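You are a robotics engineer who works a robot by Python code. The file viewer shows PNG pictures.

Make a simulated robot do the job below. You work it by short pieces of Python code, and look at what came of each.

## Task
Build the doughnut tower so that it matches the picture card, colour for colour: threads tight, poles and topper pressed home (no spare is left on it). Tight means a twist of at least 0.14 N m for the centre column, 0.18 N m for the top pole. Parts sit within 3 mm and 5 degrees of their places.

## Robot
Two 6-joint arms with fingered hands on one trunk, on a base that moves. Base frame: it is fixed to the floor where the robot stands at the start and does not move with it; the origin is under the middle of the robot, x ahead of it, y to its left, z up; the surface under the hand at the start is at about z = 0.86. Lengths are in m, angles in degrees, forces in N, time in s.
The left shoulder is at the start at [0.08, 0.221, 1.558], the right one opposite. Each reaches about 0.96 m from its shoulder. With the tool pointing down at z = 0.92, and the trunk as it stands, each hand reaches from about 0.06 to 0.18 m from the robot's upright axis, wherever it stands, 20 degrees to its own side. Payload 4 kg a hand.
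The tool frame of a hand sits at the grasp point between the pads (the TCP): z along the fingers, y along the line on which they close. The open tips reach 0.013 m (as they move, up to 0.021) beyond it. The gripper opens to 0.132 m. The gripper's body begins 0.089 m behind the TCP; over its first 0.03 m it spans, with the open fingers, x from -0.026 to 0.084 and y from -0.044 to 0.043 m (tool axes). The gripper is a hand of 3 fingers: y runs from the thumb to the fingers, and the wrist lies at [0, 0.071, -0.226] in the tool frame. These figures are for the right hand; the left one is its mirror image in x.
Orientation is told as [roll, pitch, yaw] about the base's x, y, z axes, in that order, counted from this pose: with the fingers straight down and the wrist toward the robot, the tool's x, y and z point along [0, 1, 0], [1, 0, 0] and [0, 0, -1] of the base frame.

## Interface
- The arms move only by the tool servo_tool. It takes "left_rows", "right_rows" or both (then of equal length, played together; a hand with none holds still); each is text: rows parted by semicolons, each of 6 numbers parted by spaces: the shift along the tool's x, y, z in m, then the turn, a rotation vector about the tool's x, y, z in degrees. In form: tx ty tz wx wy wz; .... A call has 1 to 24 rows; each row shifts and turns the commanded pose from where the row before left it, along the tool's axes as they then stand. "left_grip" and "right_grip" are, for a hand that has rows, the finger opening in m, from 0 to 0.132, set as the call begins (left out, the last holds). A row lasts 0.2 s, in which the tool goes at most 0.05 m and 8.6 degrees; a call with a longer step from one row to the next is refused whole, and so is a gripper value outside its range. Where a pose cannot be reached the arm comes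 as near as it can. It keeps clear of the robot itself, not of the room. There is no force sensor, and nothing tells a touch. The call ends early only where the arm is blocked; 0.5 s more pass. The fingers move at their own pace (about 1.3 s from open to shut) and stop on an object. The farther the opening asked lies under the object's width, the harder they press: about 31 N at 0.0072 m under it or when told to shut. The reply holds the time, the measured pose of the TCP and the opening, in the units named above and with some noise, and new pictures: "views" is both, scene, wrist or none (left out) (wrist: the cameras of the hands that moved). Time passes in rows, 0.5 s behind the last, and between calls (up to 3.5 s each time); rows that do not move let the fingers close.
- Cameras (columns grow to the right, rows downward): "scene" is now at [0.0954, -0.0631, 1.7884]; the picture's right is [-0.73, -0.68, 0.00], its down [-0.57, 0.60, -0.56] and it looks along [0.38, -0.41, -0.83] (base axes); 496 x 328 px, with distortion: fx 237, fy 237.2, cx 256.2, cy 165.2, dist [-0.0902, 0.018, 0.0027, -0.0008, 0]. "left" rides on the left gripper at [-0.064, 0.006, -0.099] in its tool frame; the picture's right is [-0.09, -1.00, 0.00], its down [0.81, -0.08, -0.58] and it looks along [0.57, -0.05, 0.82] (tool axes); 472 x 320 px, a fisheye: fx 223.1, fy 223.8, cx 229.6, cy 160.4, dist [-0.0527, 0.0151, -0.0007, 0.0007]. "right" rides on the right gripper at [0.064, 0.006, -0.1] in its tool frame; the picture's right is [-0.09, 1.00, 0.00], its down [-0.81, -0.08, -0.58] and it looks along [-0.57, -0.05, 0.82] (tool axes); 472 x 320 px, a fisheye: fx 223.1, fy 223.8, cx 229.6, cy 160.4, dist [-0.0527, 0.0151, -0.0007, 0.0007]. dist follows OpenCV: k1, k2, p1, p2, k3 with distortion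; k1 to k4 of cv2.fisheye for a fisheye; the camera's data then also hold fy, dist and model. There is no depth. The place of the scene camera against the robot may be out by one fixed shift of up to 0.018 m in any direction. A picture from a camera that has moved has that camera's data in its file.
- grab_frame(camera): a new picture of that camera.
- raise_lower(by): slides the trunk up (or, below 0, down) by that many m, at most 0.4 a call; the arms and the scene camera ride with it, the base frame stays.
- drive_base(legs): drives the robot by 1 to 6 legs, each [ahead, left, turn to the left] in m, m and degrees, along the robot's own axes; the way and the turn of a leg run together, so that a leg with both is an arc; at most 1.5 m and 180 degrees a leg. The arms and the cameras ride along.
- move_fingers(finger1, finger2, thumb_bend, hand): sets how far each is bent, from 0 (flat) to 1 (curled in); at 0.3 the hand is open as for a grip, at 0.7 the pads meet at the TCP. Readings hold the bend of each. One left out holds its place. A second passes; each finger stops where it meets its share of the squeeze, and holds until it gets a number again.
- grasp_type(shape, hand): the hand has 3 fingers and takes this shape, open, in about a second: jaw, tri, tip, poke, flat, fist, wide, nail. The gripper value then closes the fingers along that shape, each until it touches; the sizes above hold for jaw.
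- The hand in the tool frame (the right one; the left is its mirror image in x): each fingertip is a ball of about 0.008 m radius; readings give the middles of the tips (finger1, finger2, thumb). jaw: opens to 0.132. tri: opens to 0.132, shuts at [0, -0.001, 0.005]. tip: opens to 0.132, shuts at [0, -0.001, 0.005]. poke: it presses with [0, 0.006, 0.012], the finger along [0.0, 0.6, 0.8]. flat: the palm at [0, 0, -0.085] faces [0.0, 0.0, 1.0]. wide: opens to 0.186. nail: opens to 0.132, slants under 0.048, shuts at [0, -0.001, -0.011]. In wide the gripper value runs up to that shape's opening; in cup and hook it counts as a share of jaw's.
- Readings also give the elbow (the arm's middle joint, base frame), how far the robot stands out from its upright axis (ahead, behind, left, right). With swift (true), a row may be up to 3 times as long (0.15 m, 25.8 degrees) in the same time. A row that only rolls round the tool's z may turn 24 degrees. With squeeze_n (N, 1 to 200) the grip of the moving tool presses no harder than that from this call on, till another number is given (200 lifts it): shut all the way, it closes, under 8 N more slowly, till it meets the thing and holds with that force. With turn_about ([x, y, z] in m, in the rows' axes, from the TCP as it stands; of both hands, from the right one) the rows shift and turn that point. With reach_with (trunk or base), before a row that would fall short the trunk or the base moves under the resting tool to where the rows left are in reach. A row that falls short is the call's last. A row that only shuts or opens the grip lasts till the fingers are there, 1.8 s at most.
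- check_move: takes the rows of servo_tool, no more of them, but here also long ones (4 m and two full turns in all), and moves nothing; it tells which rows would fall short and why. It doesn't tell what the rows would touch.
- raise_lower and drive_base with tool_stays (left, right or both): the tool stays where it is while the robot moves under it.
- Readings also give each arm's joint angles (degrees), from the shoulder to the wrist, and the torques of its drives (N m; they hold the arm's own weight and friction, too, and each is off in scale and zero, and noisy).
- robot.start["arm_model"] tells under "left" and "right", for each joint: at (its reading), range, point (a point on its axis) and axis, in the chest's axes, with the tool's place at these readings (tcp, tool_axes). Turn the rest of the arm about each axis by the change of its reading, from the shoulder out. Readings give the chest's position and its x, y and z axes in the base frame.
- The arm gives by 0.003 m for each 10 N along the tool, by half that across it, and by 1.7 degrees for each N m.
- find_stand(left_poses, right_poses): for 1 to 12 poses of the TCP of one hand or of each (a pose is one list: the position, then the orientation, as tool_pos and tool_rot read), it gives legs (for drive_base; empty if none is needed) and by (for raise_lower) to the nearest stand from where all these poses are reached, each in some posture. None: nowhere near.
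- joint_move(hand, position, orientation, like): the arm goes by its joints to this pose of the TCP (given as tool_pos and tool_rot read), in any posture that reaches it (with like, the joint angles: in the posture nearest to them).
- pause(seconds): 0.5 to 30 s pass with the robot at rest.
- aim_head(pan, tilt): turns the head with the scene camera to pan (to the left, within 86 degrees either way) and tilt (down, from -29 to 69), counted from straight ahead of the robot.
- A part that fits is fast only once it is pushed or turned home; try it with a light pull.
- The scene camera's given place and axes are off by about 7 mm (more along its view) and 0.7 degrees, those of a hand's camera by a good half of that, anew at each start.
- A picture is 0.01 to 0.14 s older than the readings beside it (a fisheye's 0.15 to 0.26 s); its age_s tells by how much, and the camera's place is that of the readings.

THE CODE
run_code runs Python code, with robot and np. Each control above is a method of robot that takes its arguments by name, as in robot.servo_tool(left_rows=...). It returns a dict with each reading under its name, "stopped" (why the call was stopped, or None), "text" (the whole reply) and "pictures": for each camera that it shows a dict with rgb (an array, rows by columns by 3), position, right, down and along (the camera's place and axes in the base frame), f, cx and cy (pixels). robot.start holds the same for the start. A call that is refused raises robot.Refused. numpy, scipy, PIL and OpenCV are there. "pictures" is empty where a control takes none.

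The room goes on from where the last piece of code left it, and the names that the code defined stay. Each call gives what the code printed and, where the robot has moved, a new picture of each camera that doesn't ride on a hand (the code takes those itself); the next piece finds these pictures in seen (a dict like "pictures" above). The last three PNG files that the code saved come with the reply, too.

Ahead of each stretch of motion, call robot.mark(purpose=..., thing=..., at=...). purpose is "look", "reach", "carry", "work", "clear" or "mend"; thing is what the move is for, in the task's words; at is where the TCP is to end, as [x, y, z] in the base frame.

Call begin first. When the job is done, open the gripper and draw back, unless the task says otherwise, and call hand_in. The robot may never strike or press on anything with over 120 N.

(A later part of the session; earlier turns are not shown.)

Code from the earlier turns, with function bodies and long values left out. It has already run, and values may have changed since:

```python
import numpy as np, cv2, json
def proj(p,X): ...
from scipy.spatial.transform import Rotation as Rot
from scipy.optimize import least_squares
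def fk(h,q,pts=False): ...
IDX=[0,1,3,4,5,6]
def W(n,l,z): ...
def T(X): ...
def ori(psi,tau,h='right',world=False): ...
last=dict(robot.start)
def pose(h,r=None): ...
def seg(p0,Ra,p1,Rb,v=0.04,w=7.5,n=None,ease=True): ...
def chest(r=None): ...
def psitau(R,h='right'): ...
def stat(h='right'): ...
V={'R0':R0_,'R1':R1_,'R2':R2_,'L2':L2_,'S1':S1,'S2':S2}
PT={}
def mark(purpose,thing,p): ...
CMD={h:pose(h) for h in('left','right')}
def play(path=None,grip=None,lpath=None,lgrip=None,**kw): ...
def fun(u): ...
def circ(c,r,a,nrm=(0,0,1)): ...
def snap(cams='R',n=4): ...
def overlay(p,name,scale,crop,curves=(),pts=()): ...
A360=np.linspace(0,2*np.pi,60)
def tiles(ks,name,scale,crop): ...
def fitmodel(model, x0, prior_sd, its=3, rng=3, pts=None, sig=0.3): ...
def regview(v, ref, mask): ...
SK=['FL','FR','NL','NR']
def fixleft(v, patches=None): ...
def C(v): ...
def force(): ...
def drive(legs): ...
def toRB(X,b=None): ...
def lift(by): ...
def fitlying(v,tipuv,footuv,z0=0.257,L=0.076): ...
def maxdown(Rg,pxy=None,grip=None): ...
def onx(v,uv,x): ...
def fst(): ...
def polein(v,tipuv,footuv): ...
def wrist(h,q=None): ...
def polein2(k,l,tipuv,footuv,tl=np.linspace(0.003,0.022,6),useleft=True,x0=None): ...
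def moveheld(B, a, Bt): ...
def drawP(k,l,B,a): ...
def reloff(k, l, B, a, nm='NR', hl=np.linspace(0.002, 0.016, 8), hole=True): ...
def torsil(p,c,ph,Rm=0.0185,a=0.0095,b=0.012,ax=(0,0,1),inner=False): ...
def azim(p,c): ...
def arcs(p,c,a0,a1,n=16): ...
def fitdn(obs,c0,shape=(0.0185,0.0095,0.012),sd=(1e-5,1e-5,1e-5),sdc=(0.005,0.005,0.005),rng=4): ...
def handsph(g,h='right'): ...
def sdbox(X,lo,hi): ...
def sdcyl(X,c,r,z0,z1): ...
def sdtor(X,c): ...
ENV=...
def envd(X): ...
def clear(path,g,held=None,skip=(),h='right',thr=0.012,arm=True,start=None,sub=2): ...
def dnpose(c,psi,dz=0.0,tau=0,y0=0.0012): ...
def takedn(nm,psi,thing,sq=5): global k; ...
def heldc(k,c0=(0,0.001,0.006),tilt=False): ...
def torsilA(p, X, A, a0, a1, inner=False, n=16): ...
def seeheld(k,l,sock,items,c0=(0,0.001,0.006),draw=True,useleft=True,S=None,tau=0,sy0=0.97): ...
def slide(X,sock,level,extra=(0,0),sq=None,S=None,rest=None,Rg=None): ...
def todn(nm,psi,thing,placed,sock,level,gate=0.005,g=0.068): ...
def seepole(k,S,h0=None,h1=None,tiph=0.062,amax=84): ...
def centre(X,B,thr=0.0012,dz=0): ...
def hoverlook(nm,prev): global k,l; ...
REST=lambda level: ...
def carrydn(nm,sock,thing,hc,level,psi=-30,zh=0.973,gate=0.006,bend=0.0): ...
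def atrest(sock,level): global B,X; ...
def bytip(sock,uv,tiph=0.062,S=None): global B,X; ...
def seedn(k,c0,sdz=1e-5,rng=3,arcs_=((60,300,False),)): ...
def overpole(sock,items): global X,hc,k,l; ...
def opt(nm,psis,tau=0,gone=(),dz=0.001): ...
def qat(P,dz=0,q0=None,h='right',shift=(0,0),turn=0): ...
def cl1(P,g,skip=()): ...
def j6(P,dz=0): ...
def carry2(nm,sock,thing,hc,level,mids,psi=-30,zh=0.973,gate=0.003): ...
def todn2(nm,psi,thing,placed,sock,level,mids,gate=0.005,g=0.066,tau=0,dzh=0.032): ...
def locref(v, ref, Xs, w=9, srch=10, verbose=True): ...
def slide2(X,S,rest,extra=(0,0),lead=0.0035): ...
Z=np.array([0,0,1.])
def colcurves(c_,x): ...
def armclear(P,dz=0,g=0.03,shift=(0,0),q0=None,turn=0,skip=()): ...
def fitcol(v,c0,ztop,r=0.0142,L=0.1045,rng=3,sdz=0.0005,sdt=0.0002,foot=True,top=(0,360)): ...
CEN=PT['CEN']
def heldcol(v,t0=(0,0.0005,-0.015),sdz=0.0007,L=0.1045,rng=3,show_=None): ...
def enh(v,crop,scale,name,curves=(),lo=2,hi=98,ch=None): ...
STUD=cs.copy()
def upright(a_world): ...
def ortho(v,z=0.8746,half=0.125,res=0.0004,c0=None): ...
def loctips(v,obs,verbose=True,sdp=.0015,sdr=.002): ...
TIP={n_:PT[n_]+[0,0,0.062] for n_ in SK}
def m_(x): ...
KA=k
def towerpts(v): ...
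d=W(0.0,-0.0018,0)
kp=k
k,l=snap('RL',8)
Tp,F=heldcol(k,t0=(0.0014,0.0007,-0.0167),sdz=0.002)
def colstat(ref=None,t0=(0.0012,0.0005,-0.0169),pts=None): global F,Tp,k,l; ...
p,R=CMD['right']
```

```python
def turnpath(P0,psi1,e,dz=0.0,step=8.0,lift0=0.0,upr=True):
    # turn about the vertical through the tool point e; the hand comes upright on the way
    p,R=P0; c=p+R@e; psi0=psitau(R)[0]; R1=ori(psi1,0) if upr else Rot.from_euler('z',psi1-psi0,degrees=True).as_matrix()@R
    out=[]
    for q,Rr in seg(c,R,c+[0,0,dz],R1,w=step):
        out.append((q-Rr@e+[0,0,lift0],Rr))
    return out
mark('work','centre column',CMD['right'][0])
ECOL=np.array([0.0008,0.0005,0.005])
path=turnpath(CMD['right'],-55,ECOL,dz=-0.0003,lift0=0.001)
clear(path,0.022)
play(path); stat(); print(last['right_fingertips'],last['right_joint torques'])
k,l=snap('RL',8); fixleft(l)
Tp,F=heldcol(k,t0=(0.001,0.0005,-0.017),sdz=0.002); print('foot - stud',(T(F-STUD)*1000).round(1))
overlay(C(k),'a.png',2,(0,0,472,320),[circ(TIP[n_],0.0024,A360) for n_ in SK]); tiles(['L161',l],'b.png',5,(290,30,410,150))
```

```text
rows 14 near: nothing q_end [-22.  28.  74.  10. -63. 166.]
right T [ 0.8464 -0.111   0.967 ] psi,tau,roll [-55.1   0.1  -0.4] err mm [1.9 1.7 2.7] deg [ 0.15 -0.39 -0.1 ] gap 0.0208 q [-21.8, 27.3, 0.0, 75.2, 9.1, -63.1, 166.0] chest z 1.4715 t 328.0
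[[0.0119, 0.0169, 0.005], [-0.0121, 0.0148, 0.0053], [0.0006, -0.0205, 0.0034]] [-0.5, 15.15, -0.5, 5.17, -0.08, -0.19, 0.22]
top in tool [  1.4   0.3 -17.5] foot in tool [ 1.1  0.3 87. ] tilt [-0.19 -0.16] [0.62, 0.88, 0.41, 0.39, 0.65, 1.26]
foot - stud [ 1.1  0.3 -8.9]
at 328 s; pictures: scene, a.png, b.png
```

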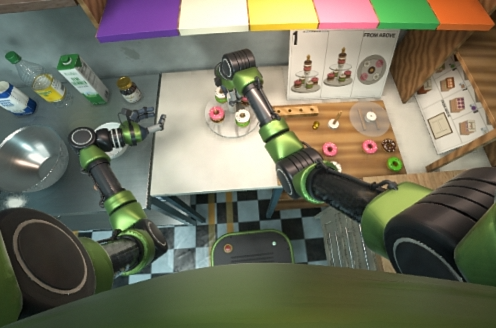

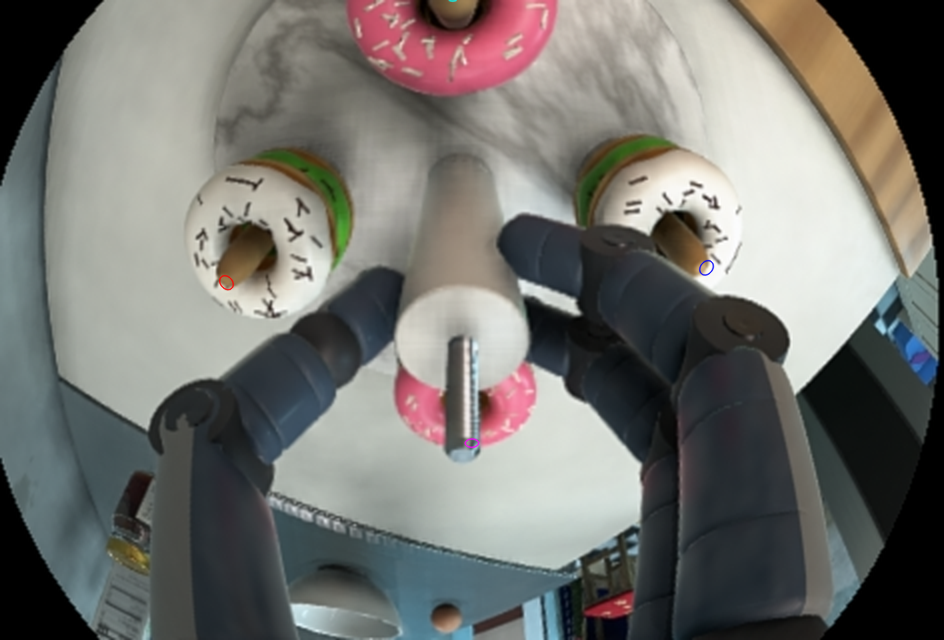

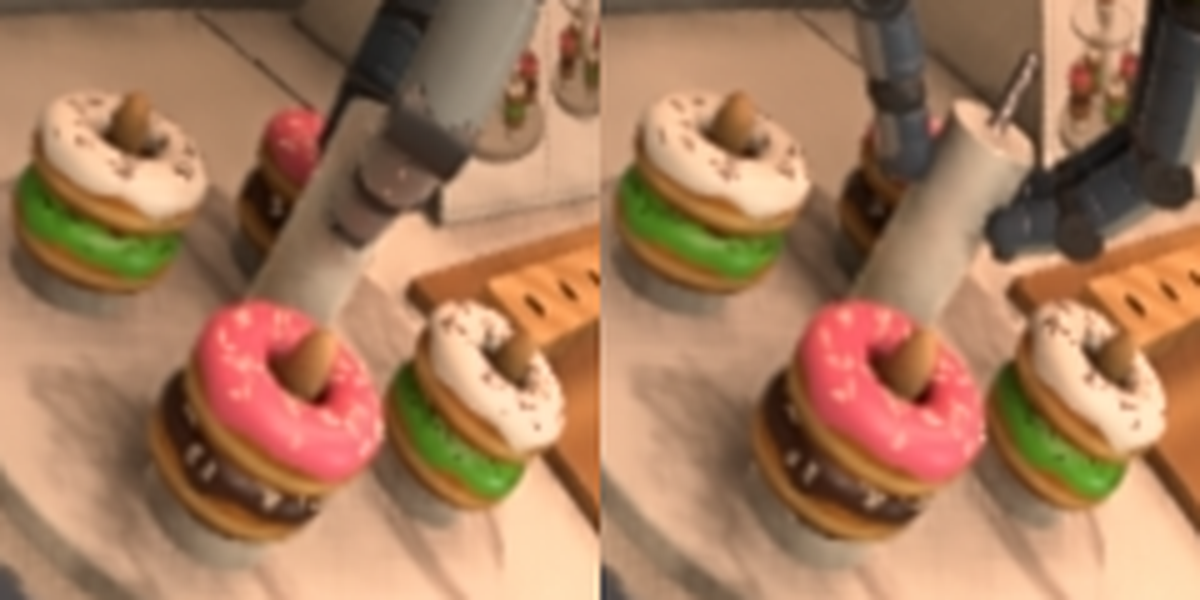

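```python
L1=l
def roll(P0,angs):
    p,R=P0; out=[]
    for a in np.cumsum(angs): out.append((p,R@Rot.from_euler('z',a,degrees=True).as_matrix()))
    return out
ANG=np.array([14,22,23.8,22,14.2])
p,R=CMD['right']; P1=(p+[0,0,0.003],R)
path=[(p,R),P1]+roll(P1,-ANG)
clear(path,0.034,thr=0.015)
play(path,0.034,squeeze_n=8); stat(); print(last['right_fingertips'],last['right_joint torques'])
k,l=snap('RL',8); fixleft(l)
Tp,F=heldcol(k,t0=(0.001,0.0005,-0.017),sdz=0.002); print('foot - stud',(T(F-STUD)*1000).round(1))
overlay(C(k),'a.png',2,(0,0,472,320),[circ(TIP[n_],0.0024,A360) for n_ in SK]); tiles([L1,l],'b.png',5,(290,30,410,150))
```

```text
rows 7 near: nothing q_end [ -17.   48.   38.   37. -102.   69.]
right T [ 0.8463 -0.1123  0.9675] psi,tau,roll [40.7  0.   0. ] err mm [1.9 0.5 0.2] deg [-0.  -0.  -0.3] gap 0.0338 q [-17.2, 47.1, 0.0, 41.1, 37.5, -103.1, 70.6] chest z 1.4714 t 331.0
[[0.0121, 0.0245, 0.005], [-0.0113, 0.0247, 0.0052], [0.0005, -0.0265, 0.0042]] [-0.66, 21.48, -0.57, 6.34, 0.57, -0.22, 0.17]
top in tool [ -0.1   2.1 -16.8] foot in tool [ 0.4  2.1 87.7] tilt [-0.12 -0.35] [0.47, 0.38, 0.49, 0.77, 0.47, 0.43]
foot - stud [ 1.7  0.4 -7.8]
at 331 s; pictures: scene, a.png, b.png
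```

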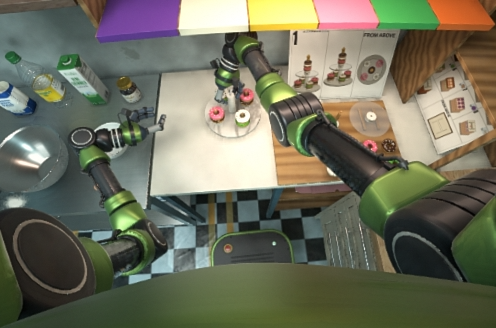

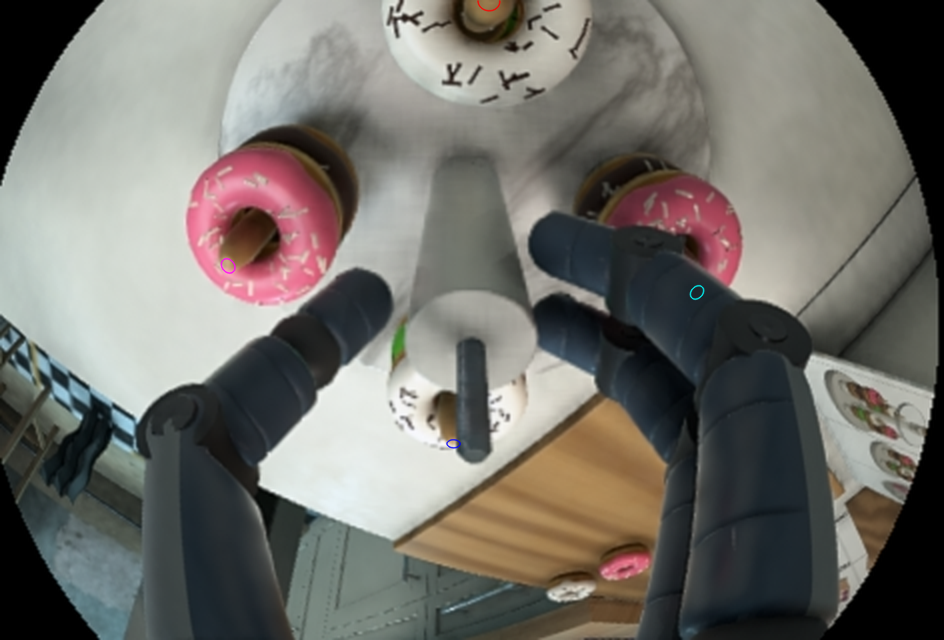

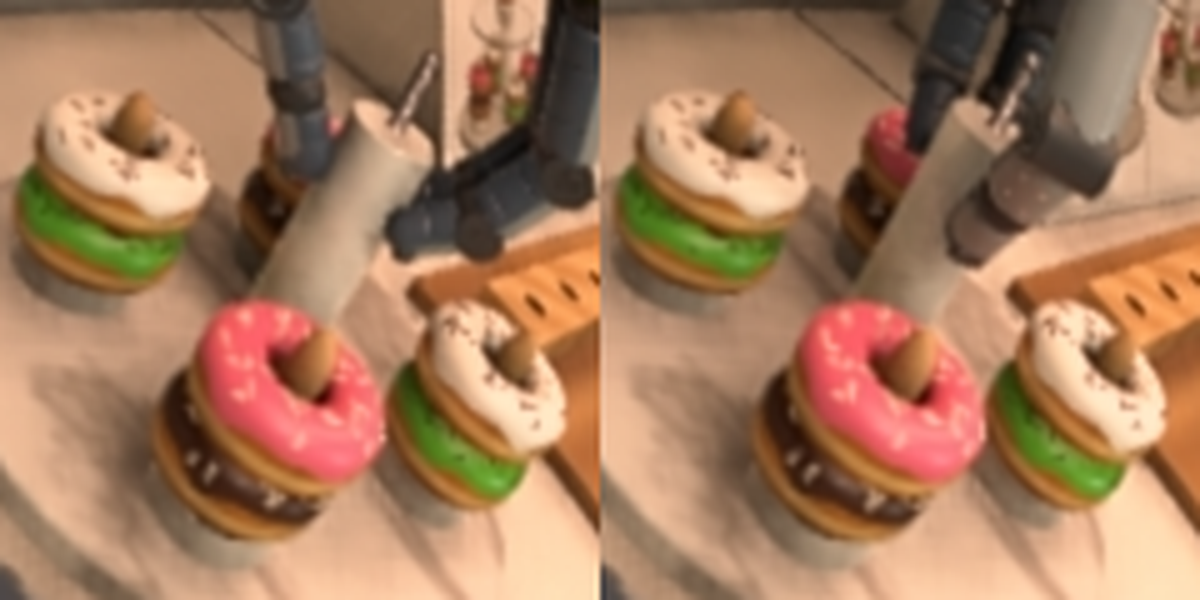

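```python
def lefttop(v,z0=0.985,draw=None):
    c_=C(v); d=(STUD-c_['position'])*[1,1,0]; d/=np.linalg.norm(d); e=np.cross(Z,d)
    def model(x):
        Tp=np.r_[STUD[:2],z0]+e*x[0]+Z*x[1]
        return [(c_,circ(Tp,0.0138,arcs(c_,Tp,a0,a1,14))) for a0,a1 in((-100,100),(100,150),(210,260))]
    x,res,E=fitmodel(model,[0,0],[.003,.004],rng=2.5,its=5)
    if draw: overlay(c_,draw,16,(350,35,390,75),[X for _,X in model(x)])
    return round(float(x[0]*1000),2),round(float(z0+x[1]),5),res
BREF='L157'
def basemove(v,ref=None):
    ref=ref or BREF; src=[PT['FL']+[0,0,0.04],PT['NL']+[0,0,0.04],PT['NR']+[0,0,0.04]]; obs=[]
    for X in src:
        u=proj(C(ref),X)[0].round().astype(int); m=(u[0]-9,u[1]-9,u[0]+9,u[1]+9); obs.append(proj(C(ref),X)[0]+regview(v,ref,m))
    def mv(x): return np.array([CEN+Rot.from_euler('z',x[2]).apply(X-CEN)+W(x[0],x[1],0) for X in src])
    s=least_squares(lambda x:(proj(C(v),mv(x))-np.array(obs)).ravel(),np.zeros(3),x_scale=1e-3)
    return (s.x*[1000,1000,57.3]).round(2),np.abs(s.fun).max().round(2)
print('after stroke 1',lefttop(L1,draw='a.png'),basemove(L1),basemove(l))
p,R=CMD['right']; pc=p+R@[-0.0007,0.0012,0]
play([(pc,R),(pc,R)],0.0,squeeze_n=5); print(last['right_finger_gap'],last['right_fingertips'],last['right_joint torques'])
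P1=(pc-[0,0,0.0012],R)
play([P1]+roll(P1,ANG)); stat(); print(last['right_fingertips'],last['right_joint torques'])
k,l=snap('RL',8); fixleft(l); print(lefttop(l,draw='b.png'),basemove(l))
Tp,F=heldcol(k,t0=(0.001,0.0005,-0.017),sdz=0.002)
```

```text
after stroke 1 (-0.88, 0.98422, [0.77, 0.53, 0.08]) (array([ 0.42, -0.4 ,  0.  ]), np.float64(0.06)) (array([ 0.17, -0.24, -0.  ]), np.float64(0.17))
0.0199 [[0.0117, 0.0185, 0.0049], [-0.012, 0.0171, 0.0056], [-0.0004, -0.0204, 0.0037]] [0.25, 21.87, -0.61, 6.42, 0.24, -0.11, 0.18]
right T [ 0.8472 -0.1124  0.9662] psi,tau,roll [-55.2  -0.3  -0.2] err mm [2.6 1.7 0.1] deg [ 0.36  0.01 -0.2 ] gap 0.0204 q [-21.4, 27.4, 0.0, 75.1, 9.8, -63.3, 165.8] chest z 1.4727 t 333.9
[[0.011, 0.0172, 0.0049], [-0.0117, 0.0162, 0.0053], [0.0004, -0.0218, 0.0043]] [0.9, 15.93, -0.51, 6.42, -0.75, -0.14, -0.07]
(-0.39, 0.98349, [0.61, 0.24, 0.08]) (array([ 0.6 , -0.21,  0.03]), np.float64(0.03))
top in tool [ -0.2  -0.  -17.5] foot in tool [ 0.4 -0.6 87. ] tilt [-0.22 -0.35] [0.94, 0.74, 0.4, 0.35, 0.63, 1.37]
at 334 s; pictures: scene, a.png, b.png
```

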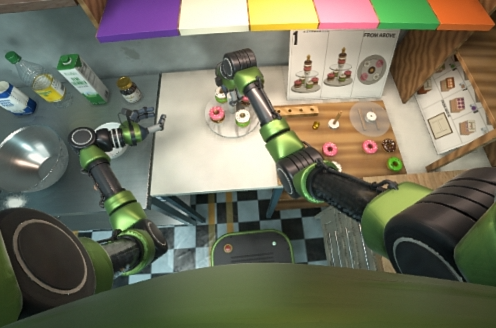

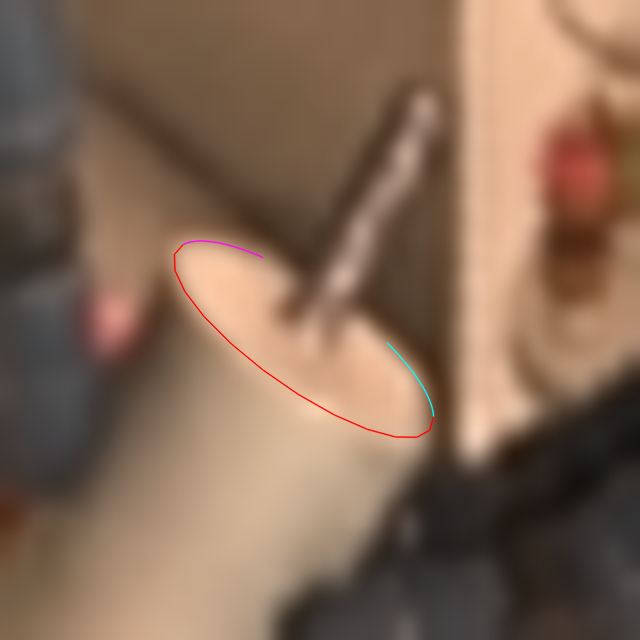

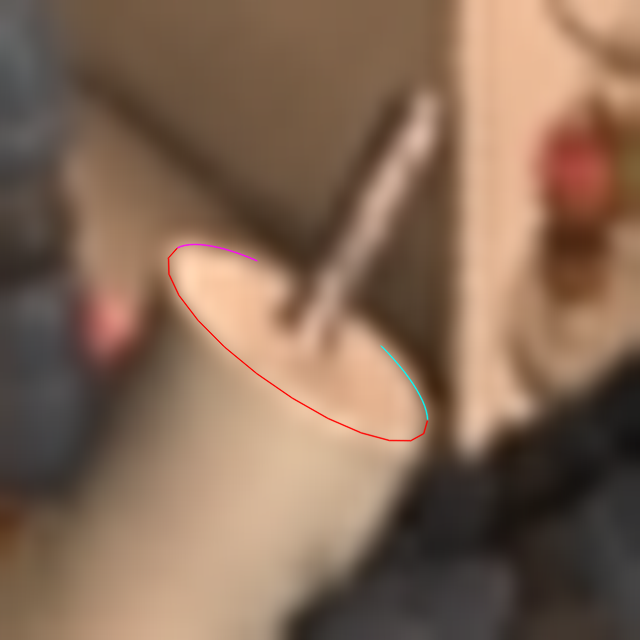

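```python
LOG=[]
def back(g=0.032,up=0.001,ang=None):
    p,R=CMD['right']; P1=(p+[0,0,up],R); a=-(ANG if ang is None else ang)
    play([(p,R)]+roll(P1,a),g,squeeze_n=8)
def stroke(sq=5,dn=0.0014,ang=None):
    p,R=CMD['right']; a=ANG if ang is None else ang; rr=roll((p,R),a)
    play([(p,R)]+[(q-[0,0,dn],Rr) for q,Rr in rr],0.0,squeeze_n=sq)
def report(z0):
    global k,l
    k,l=snap('RL',8); fixleft(l); t=lefttop(l,z0); b=basemove(l)
    LOG.append((last['t'],t[1],last['right_joint torques'],last['right_joint angles'],k,l))
    print('t',last['t'],'top',t,'base',b,'gap',last['right_finger_gap'],'tq',last['right_joint torques'],'err',(T(pose('right')[0]-CMD['right'][0])*1000).round(1),'psi %.1f'%psitau(pose('right')[1])[0])
    return t[1],b[0]
z=0.9835
for i in range(3):
    back(); print('  open',last['right_finger_gap'],last['t'],last['right_joint torques']); stroke()
    z1,b=report(z)
    if abs(b[2])>1.5 or np.hypot(*b[:2])>4: break
    z=z1
tiles([L1,l],'b.png',8,(335,30,405,115))
```

```text
open 0.0324 336.5 [-0.68, 22.22, -0.48, 6.06, 0.56, -0.14, 0.1]
t 338.7 top (-0.55, 0.98321, [0.6, 0.18, 0.15]) base (array([ 0.5 , -0.31,  0.03]), np.float64(0.1)) gap 0.02 tq [0.59, 16.86, -0.59, 6.98, -0.62, 0.13, -0.06] err [1.  2.3 0.1] psi -55.2
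  open 0.0306 341.5 [0.06, 22.07, -0.71, 6.21, 0.57, -0.13, 0.12]
t 343.9 top (-0.48, 0.98275, [0.59, 0.17, 0.14]) base (array([ 0.6 , -0.01,  0.09]), np.float64(0.06)) gap 0.0187 tq [0.33, 16.24, -0.57, 6.55, -0.4, 0.11, 0.04] err [2.4 1.6 0.4] psi -55.2
  open 0.0321 346.5 [-0.6, 21.34, -0.76, 6.3, 0.57, -0.26, 0.11]
t 348.7 top (-0.31, 0.9824, [0.59, 0.1, 0.15]) base (array([0.71, 0.21, 0.04]), np.float64(0.06)) gap 0.0214 tq [-0.32, 16.17, -0.66, 6.37, -0.21, 0.16, 0.12] err [2.1 2.  0.1] psi -55.1
at 349 s; pictures: scene, b.png
```

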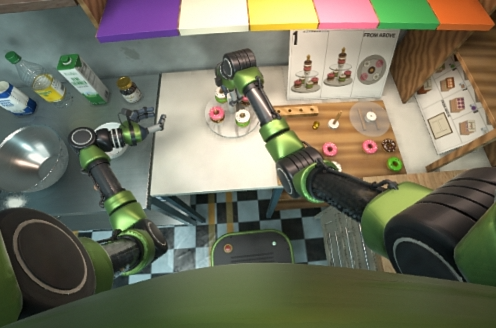

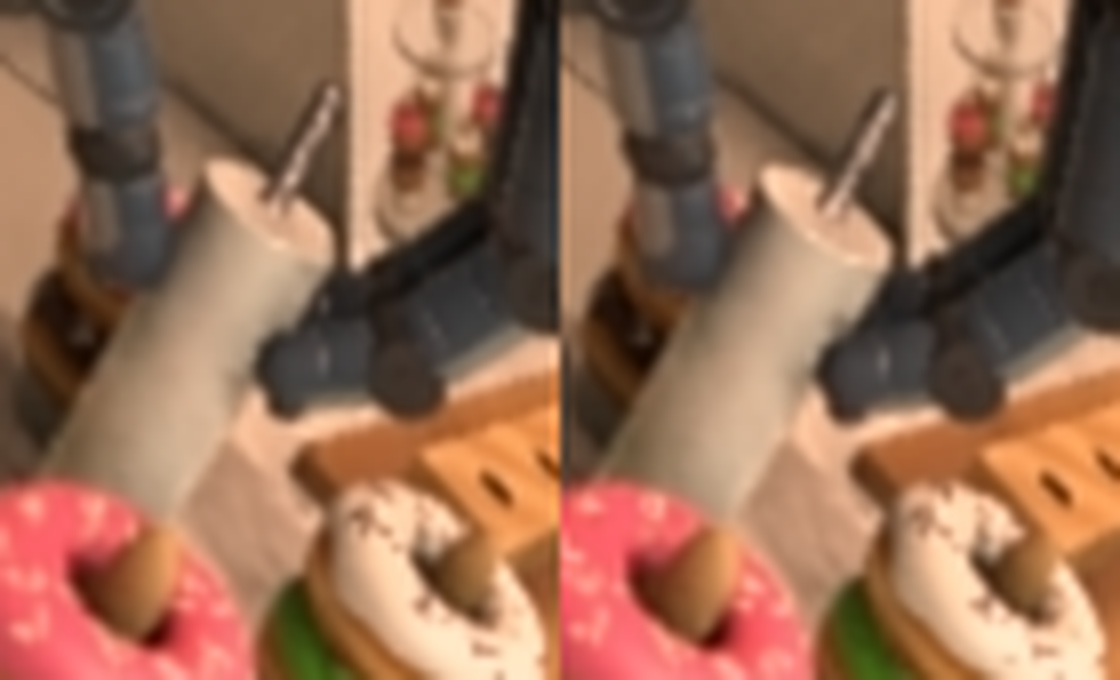

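```python
for i in range(7):
    back(); stroke()
    z1,b=report(z); dz=z-z1; z=z1
    if abs(b[2])>1.0 or np.hypot(*b[:2])>4 or dz<0.0002: break
tiles([L1,l],'b.png',8,(335,30,405,115)); tiles([LOG[0][4],k],'a.png',6,(190,50,280,240))
```

```text
t 353.8 top (-0.25, 0.98205, [0.51, 0.12, 0.08]) base (array([ 0.74,  0.26, -0.02]), np.float64(0.03)) gap 0.0201 tq [0.12, 15.4, -0.66, 6.23, -0.34, -0.28, 0.13] err [1.8 2.1 0.4] psi -55.2
t 358.7 top (-0.35, 0.98175, [0.55, 0.12, 0.09]) base (array([ 0.72,  0.16, -0.  ]), np.float64(0.09)) gap 0.0206 tq [0.4, 16.92, -0.72, 6.91, -0.45, -0.16, 0.04] err [2.4 2.3 1.7] psi -55.3
t 363.6 top (-0.58, 0.98148, [0.75, 0.12, 0.1]) base (array([0.67, 0.01, 0.06]), np.float64(0.05)) gap 0.0209 tq [-0.09, 16.14, -0.59, 6.33, -0.25, 0.19, 0.07] err [ 3.2  2.  -0.1] psi -55.0
t 368.3 top (-0.63, 0.98087, [0.48, 0.17, 0.1]) base (array([0.57, 0.23, 0.07]), np.float64(0.05)) gap 0.0187 tq [0.25, 15.73, -0.7, 6.55, -0.37, -0.21, 0.09] err [ 2.5  2.2 -0.1] psi -55.0
t 373.4 top (-0.45, 0.98033, [0.35, 0.09, 0.14]) base (array([0.69, 0.2 , 0.07]), np.float64(0.06)) gap 0.0214 tq [0.2, 15.95, -0.64, 6.7, -0.35, -0.18, 0.07] err [2.2 1.4 0.7] psi -55.2
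t 378.3 top (-0.51, 0.97998, [0.43, 0.17, 0.17]) base (array([0.67, 0.24, 0.1 ]), np.float64(0.07)) gap 0.0187 tq [-0.43, 16.4, -0.55, 6.79, 0.03, -0.11, 0.23] err [2.5 2.1 0.3] psi -55.4
t 383.3 top (-1.03, 0.98015, [0.41, 0.12, 0.13]) base (array([ 0.21, -0.39,  0.07]), np.float64(0.05)) gap 0.0215 tq [1.11, 16.82, -0.69, 6.53, -0.89, 0.28, -0.1] err [2.2 2.8 0.8] psi -54.9
at 383 s; pictures: scene, b.png, a.png
```

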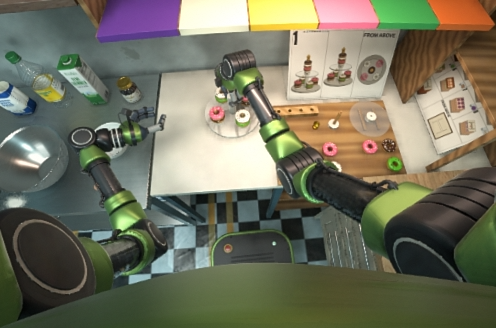

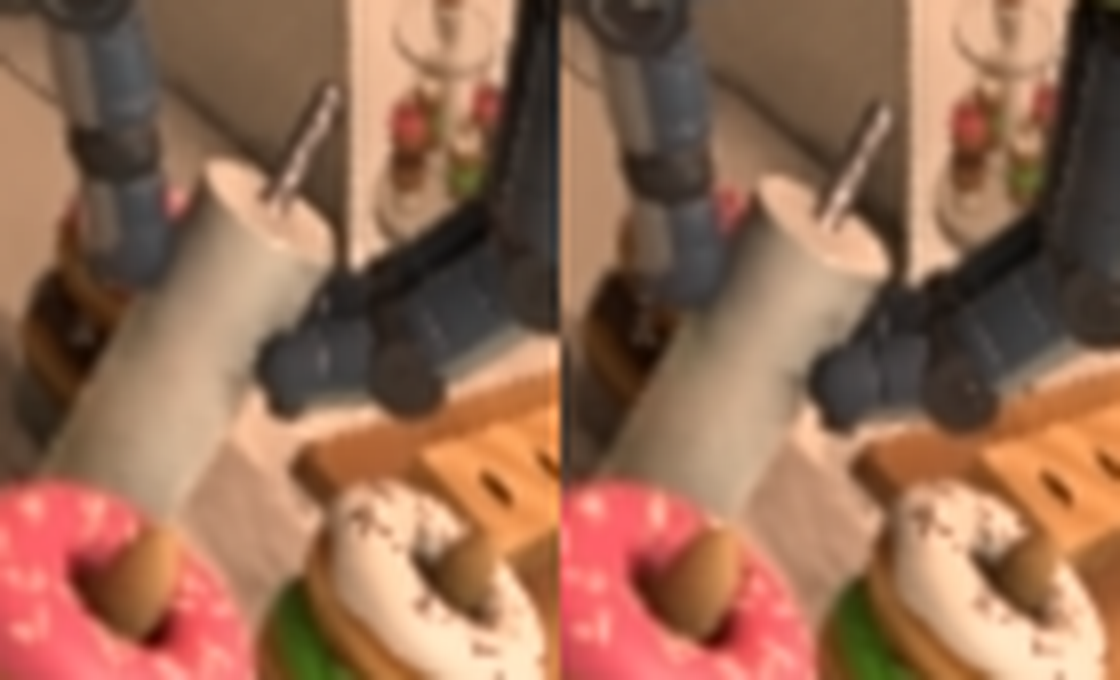

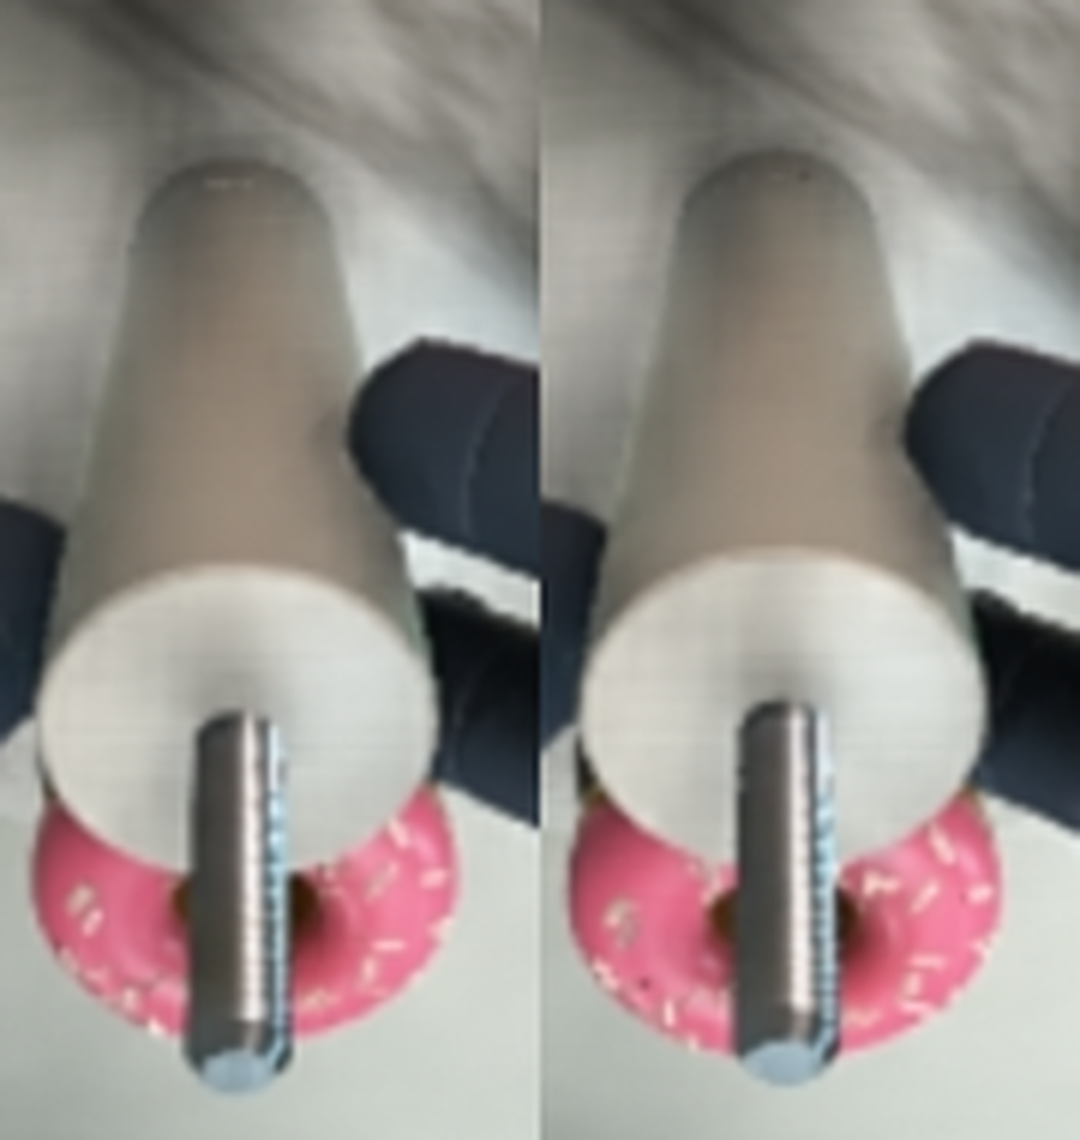

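```python
def jac(q,h='right'):
    cp,cR=chest(); q=np.array(q,float); p0,R0=fk(h,q); J=np.zeros((6,6))
    for j,i in enumerate(IDX):
        d=q.copy(); d[i]+=0.01; p1,R1=fk(h,d)
        J[:3,j]=T(cR@(p1-p0))/np.radians(0.01); J[3:,j]=T(cR@Rot.from_matrix(R1@R0.T).as_rotvec())/np.radians(0.01)
    return J
def wrench(dt,q,sig=(0.35,0.6,0.35,0.08,0.12,0.03),pri=(5,5,6,0.04,0.04,1)):
    J=jac(q); A=np.vstack([J.T/np.array(sig)[:,None],np.diag(1/np.array(pri))]); b=np.r_[np.array(dt)[IDX]/sig,np.zeros(6)]
    x=np.linalg.lstsq(A,b,rcond=None)[0]; sd=np.sqrt(np.diag(np.linalg.inv(A.T@A))); return x,sd
print(jac(LOG[-1][3]).round(2))
TB=np.mean([x[2] for x in LOG[:8]],0)
for x in LOG:
    w,sd=wrench(np.array(x[2])-TB,x[3]); print(x[0],'F',w[:3].round(1),'Mz %.3f'%w[5])
print(sd)
# height from the left camera, less the base's slide along the view
for x in LOG:
    b=basemove(x[5])[0]; c_=C(x[5]); d=T(STUD-c_['position']); d[2]=0; dist=np.linalg.norm(d); d/=dist
    print(x[0],round(x[1]*1000-(b[:2]@d[:2])*(c_['position'][2]-0.98)/dist,2))
```

```text
[[ 0.25  0.47  0.18 -0.09  0.21 -0.05]
 [-0.57  0.19  0.07  0.22  0.08  0.07]
 [ 0.    0.62  0.41  0.02  0.07  0.  ]
 [ 0.    0.37  0.37  0.91  0.4   0.53]
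 [-0.   -0.93 -0.93  0.36 -0.9   0.37]
 [-1.    0.    0.    0.21 -0.17 -0.76]]
338.7 F [ 0.8 -0.7  0.7] Mz 0.030
343.9 F [ 0.7  0.2 -0.4] Mz -0.002
348.7 F [ 0.7  1.2 -1. ] Mz -0.012
353.8 F [-1.  -0.2 -0.4] Mz -0.041
358.7 F [-0.7 -0.8  1.5] Mz 0.006
363.6 F [ 1.   1.  -1.2] Mz 0.020
368.3 F [-0.8 -0.4  0.2] Mz -0.015
373.4 F [-0.8 -0.3  0.5] Mz 0.014
378.3 F [-1.1  1.1  0.9] Mz -0.027
383.3 F [ 2.1 -1.1 -0.6] Mz -0.050
[0.6294 0.4193 0.8615 0.0391 0.0397 0.0498]
338.7 983.02
343.9 982.65
348.7 982.37
353.8 982.03
358.7 981.7
363.6 981.38
368.3 980.87
373.4 980.3
378.3 979.97
383.3 979.97
at 383 s; pictures: none, as the robot has not moved
```

```python
back(ang=np.array([8,14,8.]),up=0.0012); print('open',last['right_joint torques'])
p,R=CMD['right']
play([(p,R)],0.0,squeeze_n=16); print('closed',last['right_finger_gap'],last['right_fingertips'],last['right_joint torques']); TC=np.array(last['right_joint torques'])
kc,lc=snap('RL',8); fixleft(lc); print(basemove(lc))
for i in range(3):
    p,R=CMD['right']; play(roll((p-[0,0,0.0003],R),[5,5]))
    z,b=report(z); w,sd=wrench(np.array(last['right_joint torques'])-TB,last['right_joint angles']); print('   F',w[:3].round(1),'Mz %.3f'%w[5],last['right_fingertips'])
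    if abs(b[2])>1.5 or np.hypot(*b[:2])>5: break
tiles([kc,k],'a.png',4,(150,50,320,240))
```

```text
open [0.09, 19.08, -0.67, 6.32, 0.59, 0.25, 0.1]
closed 0.0207 [[0.0121, 0.018, 0.0047], [-0.012, 0.0151, 0.0046], [-0.0003, -0.0204, 0.0039]] [-0.22, 18.78, -0.54, 6.57, 0.4, 0.32, 0.08]
(array([0.61, 0.3 , 0.01]), np.float64(0.05))
t 387.6 top (-0.88, 0.98033, [0.54, 0.09, 0.13]) base (array([ 0.16, -0.66,  0.01]), np.float64(0.07)) gap 0.0206 tq [1.13, 18.28, -0.7, 6.42, -0.61, 0.18, 0.16] err [ 1.4  3.  -0.7] psi -34.9
   F [ 0.8 -0.8  0.9] Mz -0.249 [[0.0114, 0.0171, 0.0052], [-0.012, 0.0136, 0.0046], [0.0003, -0.0206, 0.0038]]
t 388.6 top (-0.97, 0.98014, [0.68, 0.1, 0.14]) base (array([ 0.25, -0.51,  0.02]), np.float64(0.07)) gap 0.0206 tq [1.01, 16.76, -0.7, 6.66, -0.61, 0.07, 0.24] err [ 1.5  3.3 -0.4] psi -44.7
   F [ 0.2 -0.8  0.5] Mz -0.315 [[0.0114, 0.0171, 0.0052], [-0.012, 0.0136, 0.0046], [0.0003, -0.0206, 0.0038]]
t 389.5 top (-0.84, 0.97969, [0.39, 0.15, 0.12]) base (array([0.21, 0.27, 0.11]), np.float64(0.07)) gap 0.0204 tq [1.38, 15.62, -0.75, 6.31, -1.01, -0.1, 0.13] err [0.9 2.5 0. ] psi -54.7
   F [ 0.4 -2.1 -0.6] Mz -0.325 [[0.0117, 0.0153, 0.0047], [-0.0118, 0.0146, 0.0055], [0.0003, -0.0206, 0.0038]]
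at 389 s; pictures: scene, a.png
```

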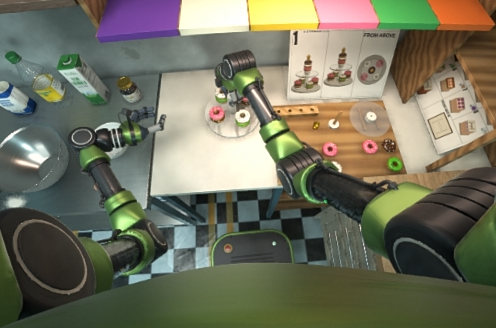

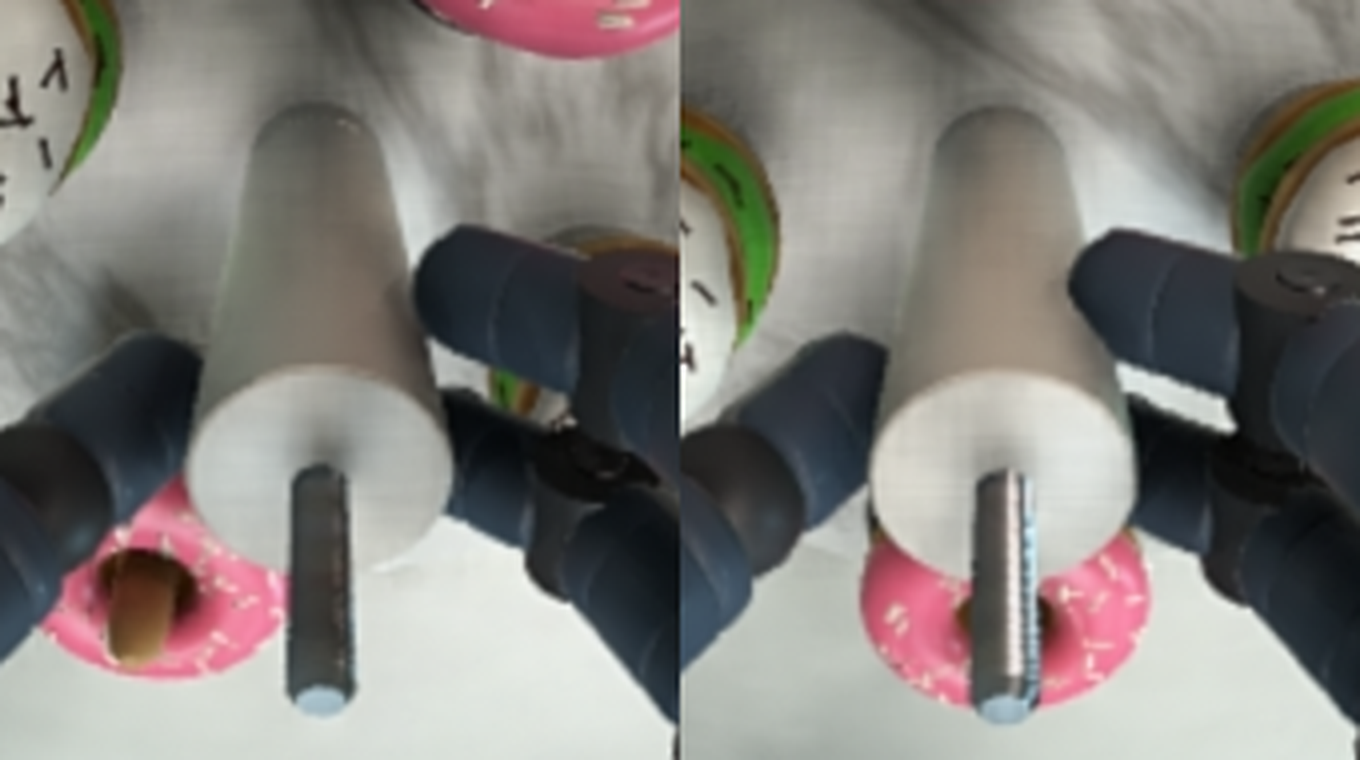

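```python
Xc=W(0.765,-0.664,0.895); o=[]
for v in V:
    if v[0] in 'RS' and v[1:].isdigit():
        c_=C(v); u=proj(c_,Xc)[0]; d=np.linalg.norm(c_['position']-Xc)
        if (Xc-c_['position'])@c_['along']>0 and np.hypot(u[0]-230,u[1]-160)<232 and 5<u[1]<315 and d<0.55: o.append((round(float(d),3),v,tuple(u.round(0).astype(int).tolist()),T(c_['position']).round(2).tolist()))
for x in sorted(o): print(x)
print(LOG[-1][2],TB.round(2))
```

```text
(0.206, 'R153', (397, 9), [0.85, -0.56, 1.05])
(0.207, 'R152', (399, 8), [0.85, -0.55, 1.05])
(0.23, 'R151', (367, 9), [0.85, -0.56, 1.08])
(0.447, 'R6', (451, 194), [0.67, -0.3, 1.14])
(0.48, 'R5', (381, 143), [0.63, -0.33, 1.21])
(0.481, 'R3', (381, 144), [0.63, -0.33, 1.21])
(0.49, 'R2', (378, 148), [0.63, -0.33, 1.23])
(0.517, 'R155', (419, 222), [0.88, -0.19, 1.07])
(0.517, 'R156', (419, 222), [0.88, -0.19, 1.07])
[1.38, 15.62, -0.75, 6.31, -1.01, -0.1, 0.13] [ 0.18 16.18 -0.64  6.58 -0.37 -0.03  0.06]
at 389 s; pictures: none, as the robot has not moved
```

```python
def tiercurves(c,zt=0.903,zp=0.886,rh=0.0185,rp=0.085):
    return [circ(np.r_[c[:2],zt],rh,A360),circ(np.r_[c[:2],zp],rh,A360),circ(np.r_[c[:2],zp],rp,A360)]
HUB=W(0.765,-0.664,0)
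overlay(C('R5'),'a.png',12,(335,105,425,185),tiercurves(HUB))
overlay(C('R155'),'b.png',14,(385,190,450,255),tiercurves(HUB))
overlay(C('R151'),'c.png',6,(270,0,440,110),tiercurves(HUB))
```

```text
at 389 s; pictures: a.png, b.png, c.png
```

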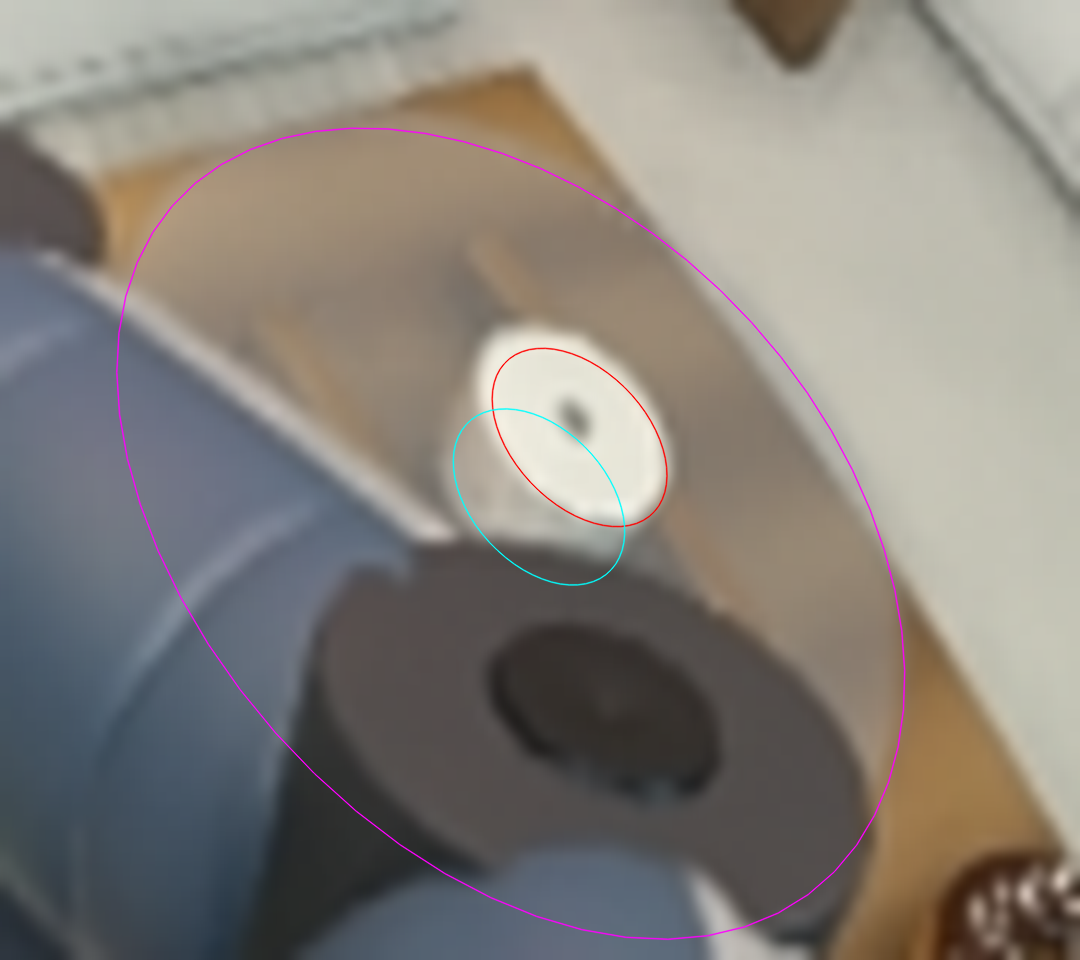

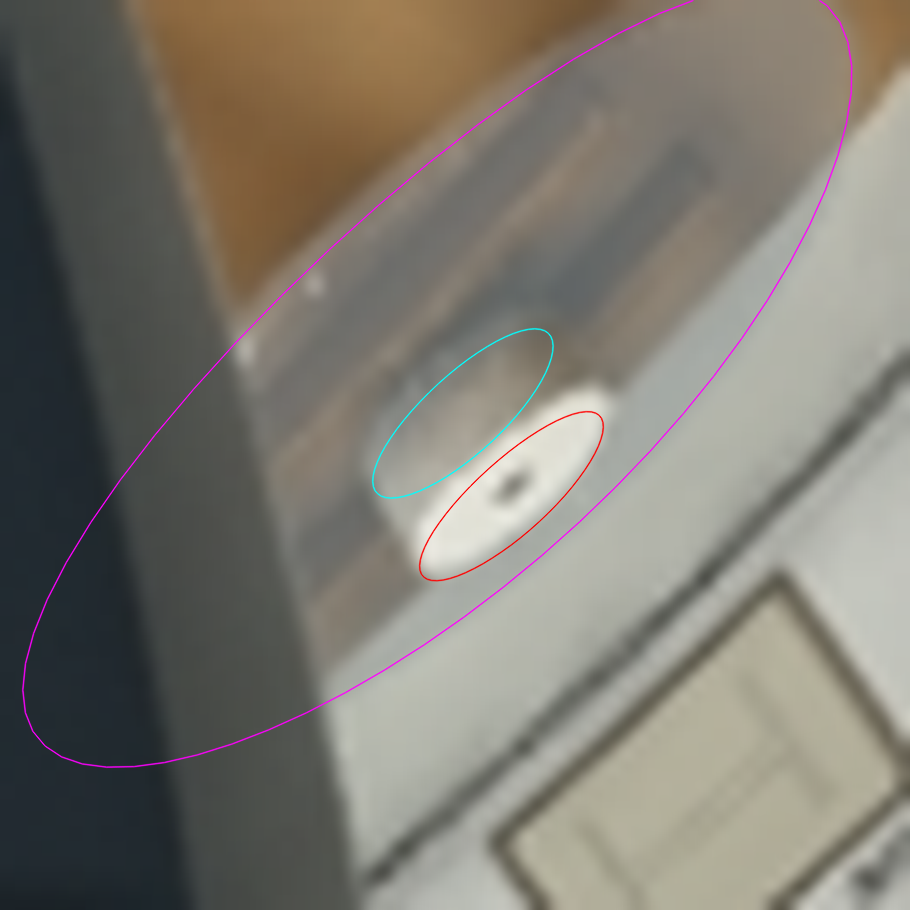

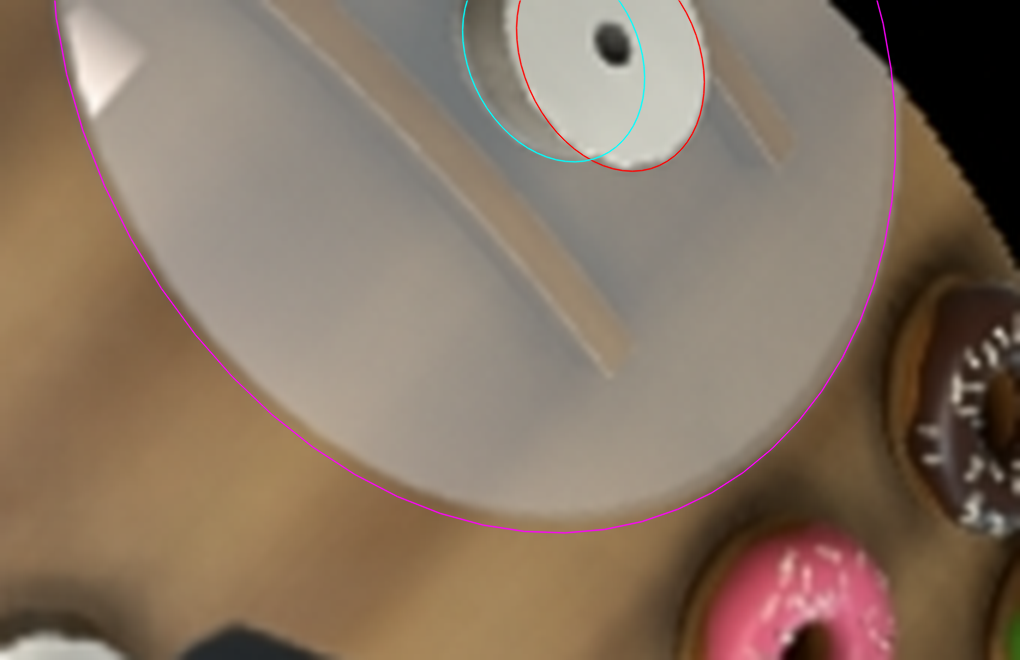

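```python
ENV['column']=('cyl',tuple(T(STUD)[:2]),0.0145,0.87,0.981); ENV['stud']=('cyl',tuple(T(STUD)[:2]),0.0035,0.97,1.005)
ENV['tier']=('cyl',(0.765,-0.664),0.084,0.87,0.886); ENV['hub']=('cyl',(0.765,-0.664),0.02,0.87,0.903)
for tau in(12,15,18,21):
    for psi in(-40,-50,-58):
        print(tau,psi,armclear((W(0.8464,-0.1127,1.035),ori(psi,tau)),skip=('stud','column')))
print()
for tau in(30,40):
  for dz in(0,-0.05):
    for psi in(-75,-65,-55,30,45,60,75):
        print(tau,dz,psi,armclear((W(0.8464,-0.1127,1.018),ori(psi,tau)),dz,skip=('stud','column')))
```

```text
12 -40 [-24  28  85   8 -72 150] e0 [(-11, 'shelf'), (76, 'poleNR')]
12 -50 [-26  28  84   0 -71 162] e0 [(-9, 'shelf'), (76, 'poleNR')]
12 -58 [-27  29  83  -6 -71 170] e0 [(-8, 'shelf'), (77, 'poleNR')]
15 -40 [-25  27  86   5 -71 150] e0 [(-2, 'shelf'), (75, 'poleNR')]
15 -50 [-27  28  85  -3 -70 162] e0 [(-1, 'shelf'), (76, 'poleNR')]
15 -58 [-28  29  83  -9 -71 171] e0 [(-2, 'shelf'), (76, 'poleNR')]
18 -40 [-26  26  87   2 -70 150] e0 [(7, 'shelf'), (75, 'poleNR')]
18 -50 [-28  27  85  -6 -69 162] e0 [(7, 'shelf'), (75, 'poleNR')]
18 -58 [-29  28  83 -13 -70 171] e0 [(5, 'shelf'), (76, 'poleNR')]
21 -40 [-27  25  88  -1 -68 150] e0 [(16, 'shelf'), (75, 'poleNR')]
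21 -50 [-29  27  85  -9 -69 162] e0 [(15, 'shelf'), (75, 'poleNR')]
21 -58 [-30  28  83 -16 -69 171] e0 [(12, 'shelf'), (76, 'poleNR')]

30 0 -75 [-32  30  77 -25 -71 172] e48 [(24, 'shelf'), (63, 'poleNR')]
30 0 -65 [-33  28  78 -25 -68 172] e21 [(38, 'shelf'), (62, 'poleNR')]
30 0 -55 [-33  26  80 -24 -64 170] e0 [(48, 'shelf'), (60, 'poleNR')]
30 0 30 [-14  24  84  46 -91  71] e0 [(16, 'shelf'), (61, 'poleFR')]
30 0 45 [ -12   29   76   50 -102   58] e0 [(15, 'shelf'), (59, 'poleFR')]
30 0 60 [ -11   35   67   50 -111   45] e0 [(15, 'shelf'), (60, 'poleFR')]
30 0 75 [ -11   41   55   46 -115   30] e14 [(15, 'shelf'), (61, 'poleFR')]
30 -0.05 -75 [-33  32  81 -27 -77 172] e40 [(29, 'shelf'), (63, 'poleNR')]
30 -0.05 -65 [-34  31  82 -27 -74 172] e13 [(40, 'shelf'), (62, 'poleNR')]
30 -0.05 -55 [-33  28  86 -23 -71 166] e0 [(48, 'shelf'), (60, 'poleNR')]
30 -0.05 30 [-14  26  89  47 -96  77] e0 [(16, 'shelf'), (61, 'poleFR')]
30 -0.05 45 [ -12   30   82   51 -106   64] e0 [(15, 'shelf'), (59, 'poleFR')]
30 -0.05 60 [ -11   36   73   52 -115   51] e2 [(15, 'shelf'), (60, 'poleFR')]
30 -0.05 75 [ -11   37   68   51 -115   38] e33 [(15, 'shelf'), (61, 'poleFR')]
40 0 -75 [-35  31  74 -34 -70 172] e50 [(44, 'shelf'), (62, 'poleNR')]
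40 0 -65 [-36  28  76 -34 -66 172] e25 [(60, 'poleNR'), (61, 'shelf')]
40 0 -55 [-37  26  78 -36 -62 172] e0 [(59, 'poleNR'), (65, 'NR1')]
40 0 30 [-13  19  88  50 -84  63] e0 [(46, 'shelf'), (60, 'poleFR')]
40 0 45 [-10  24  80  55 -96  51] e0 [(38, 'shelf'), (59, 'poleFR')]
40 0 60 [  -8   30   70   55 -107   38] e0 [(38, 'shelf'), (59, 'poleFR')]
40 0 75 [  -8   38   56   52 -115   23] e4 [(38, 'shelf'), (58, 'card3')]
40 -0.05 -75 [-36  33  77 -37 -76 172] e39 [(50, 'shelf'), (62, 'poleNR')]
40 -0.05 -65 [-37  30  79 -37 -72 172] e14 [(60, 'poleNR'), (65, 'poleFL')]
40 -0.05 -55 [-37  27  84 -34 -68 167] e0 [(59, 'poleNR'), (65, 'NR1')]
40 -0.05 30 [-13  20  94  49 -89  69] e0 [(46, 'shelf'), (60, 'poleFR')]
40 -0.05 45 [ -10   25   86   55 -101   57] e0 [(38, 'shelf'), (59, 'poleFR')]
40 -0.05 60 [  -8   32   76   58 -111   44] e0 [(38, 'shelf'), (59, 'poleFR')]
40 -0.05 75 [  -8   35   68   57 -115   32] e21 [(38, 'shelf'), (58, 'card3')]
at 389 s; pictures: none, as the robot has not moved
```

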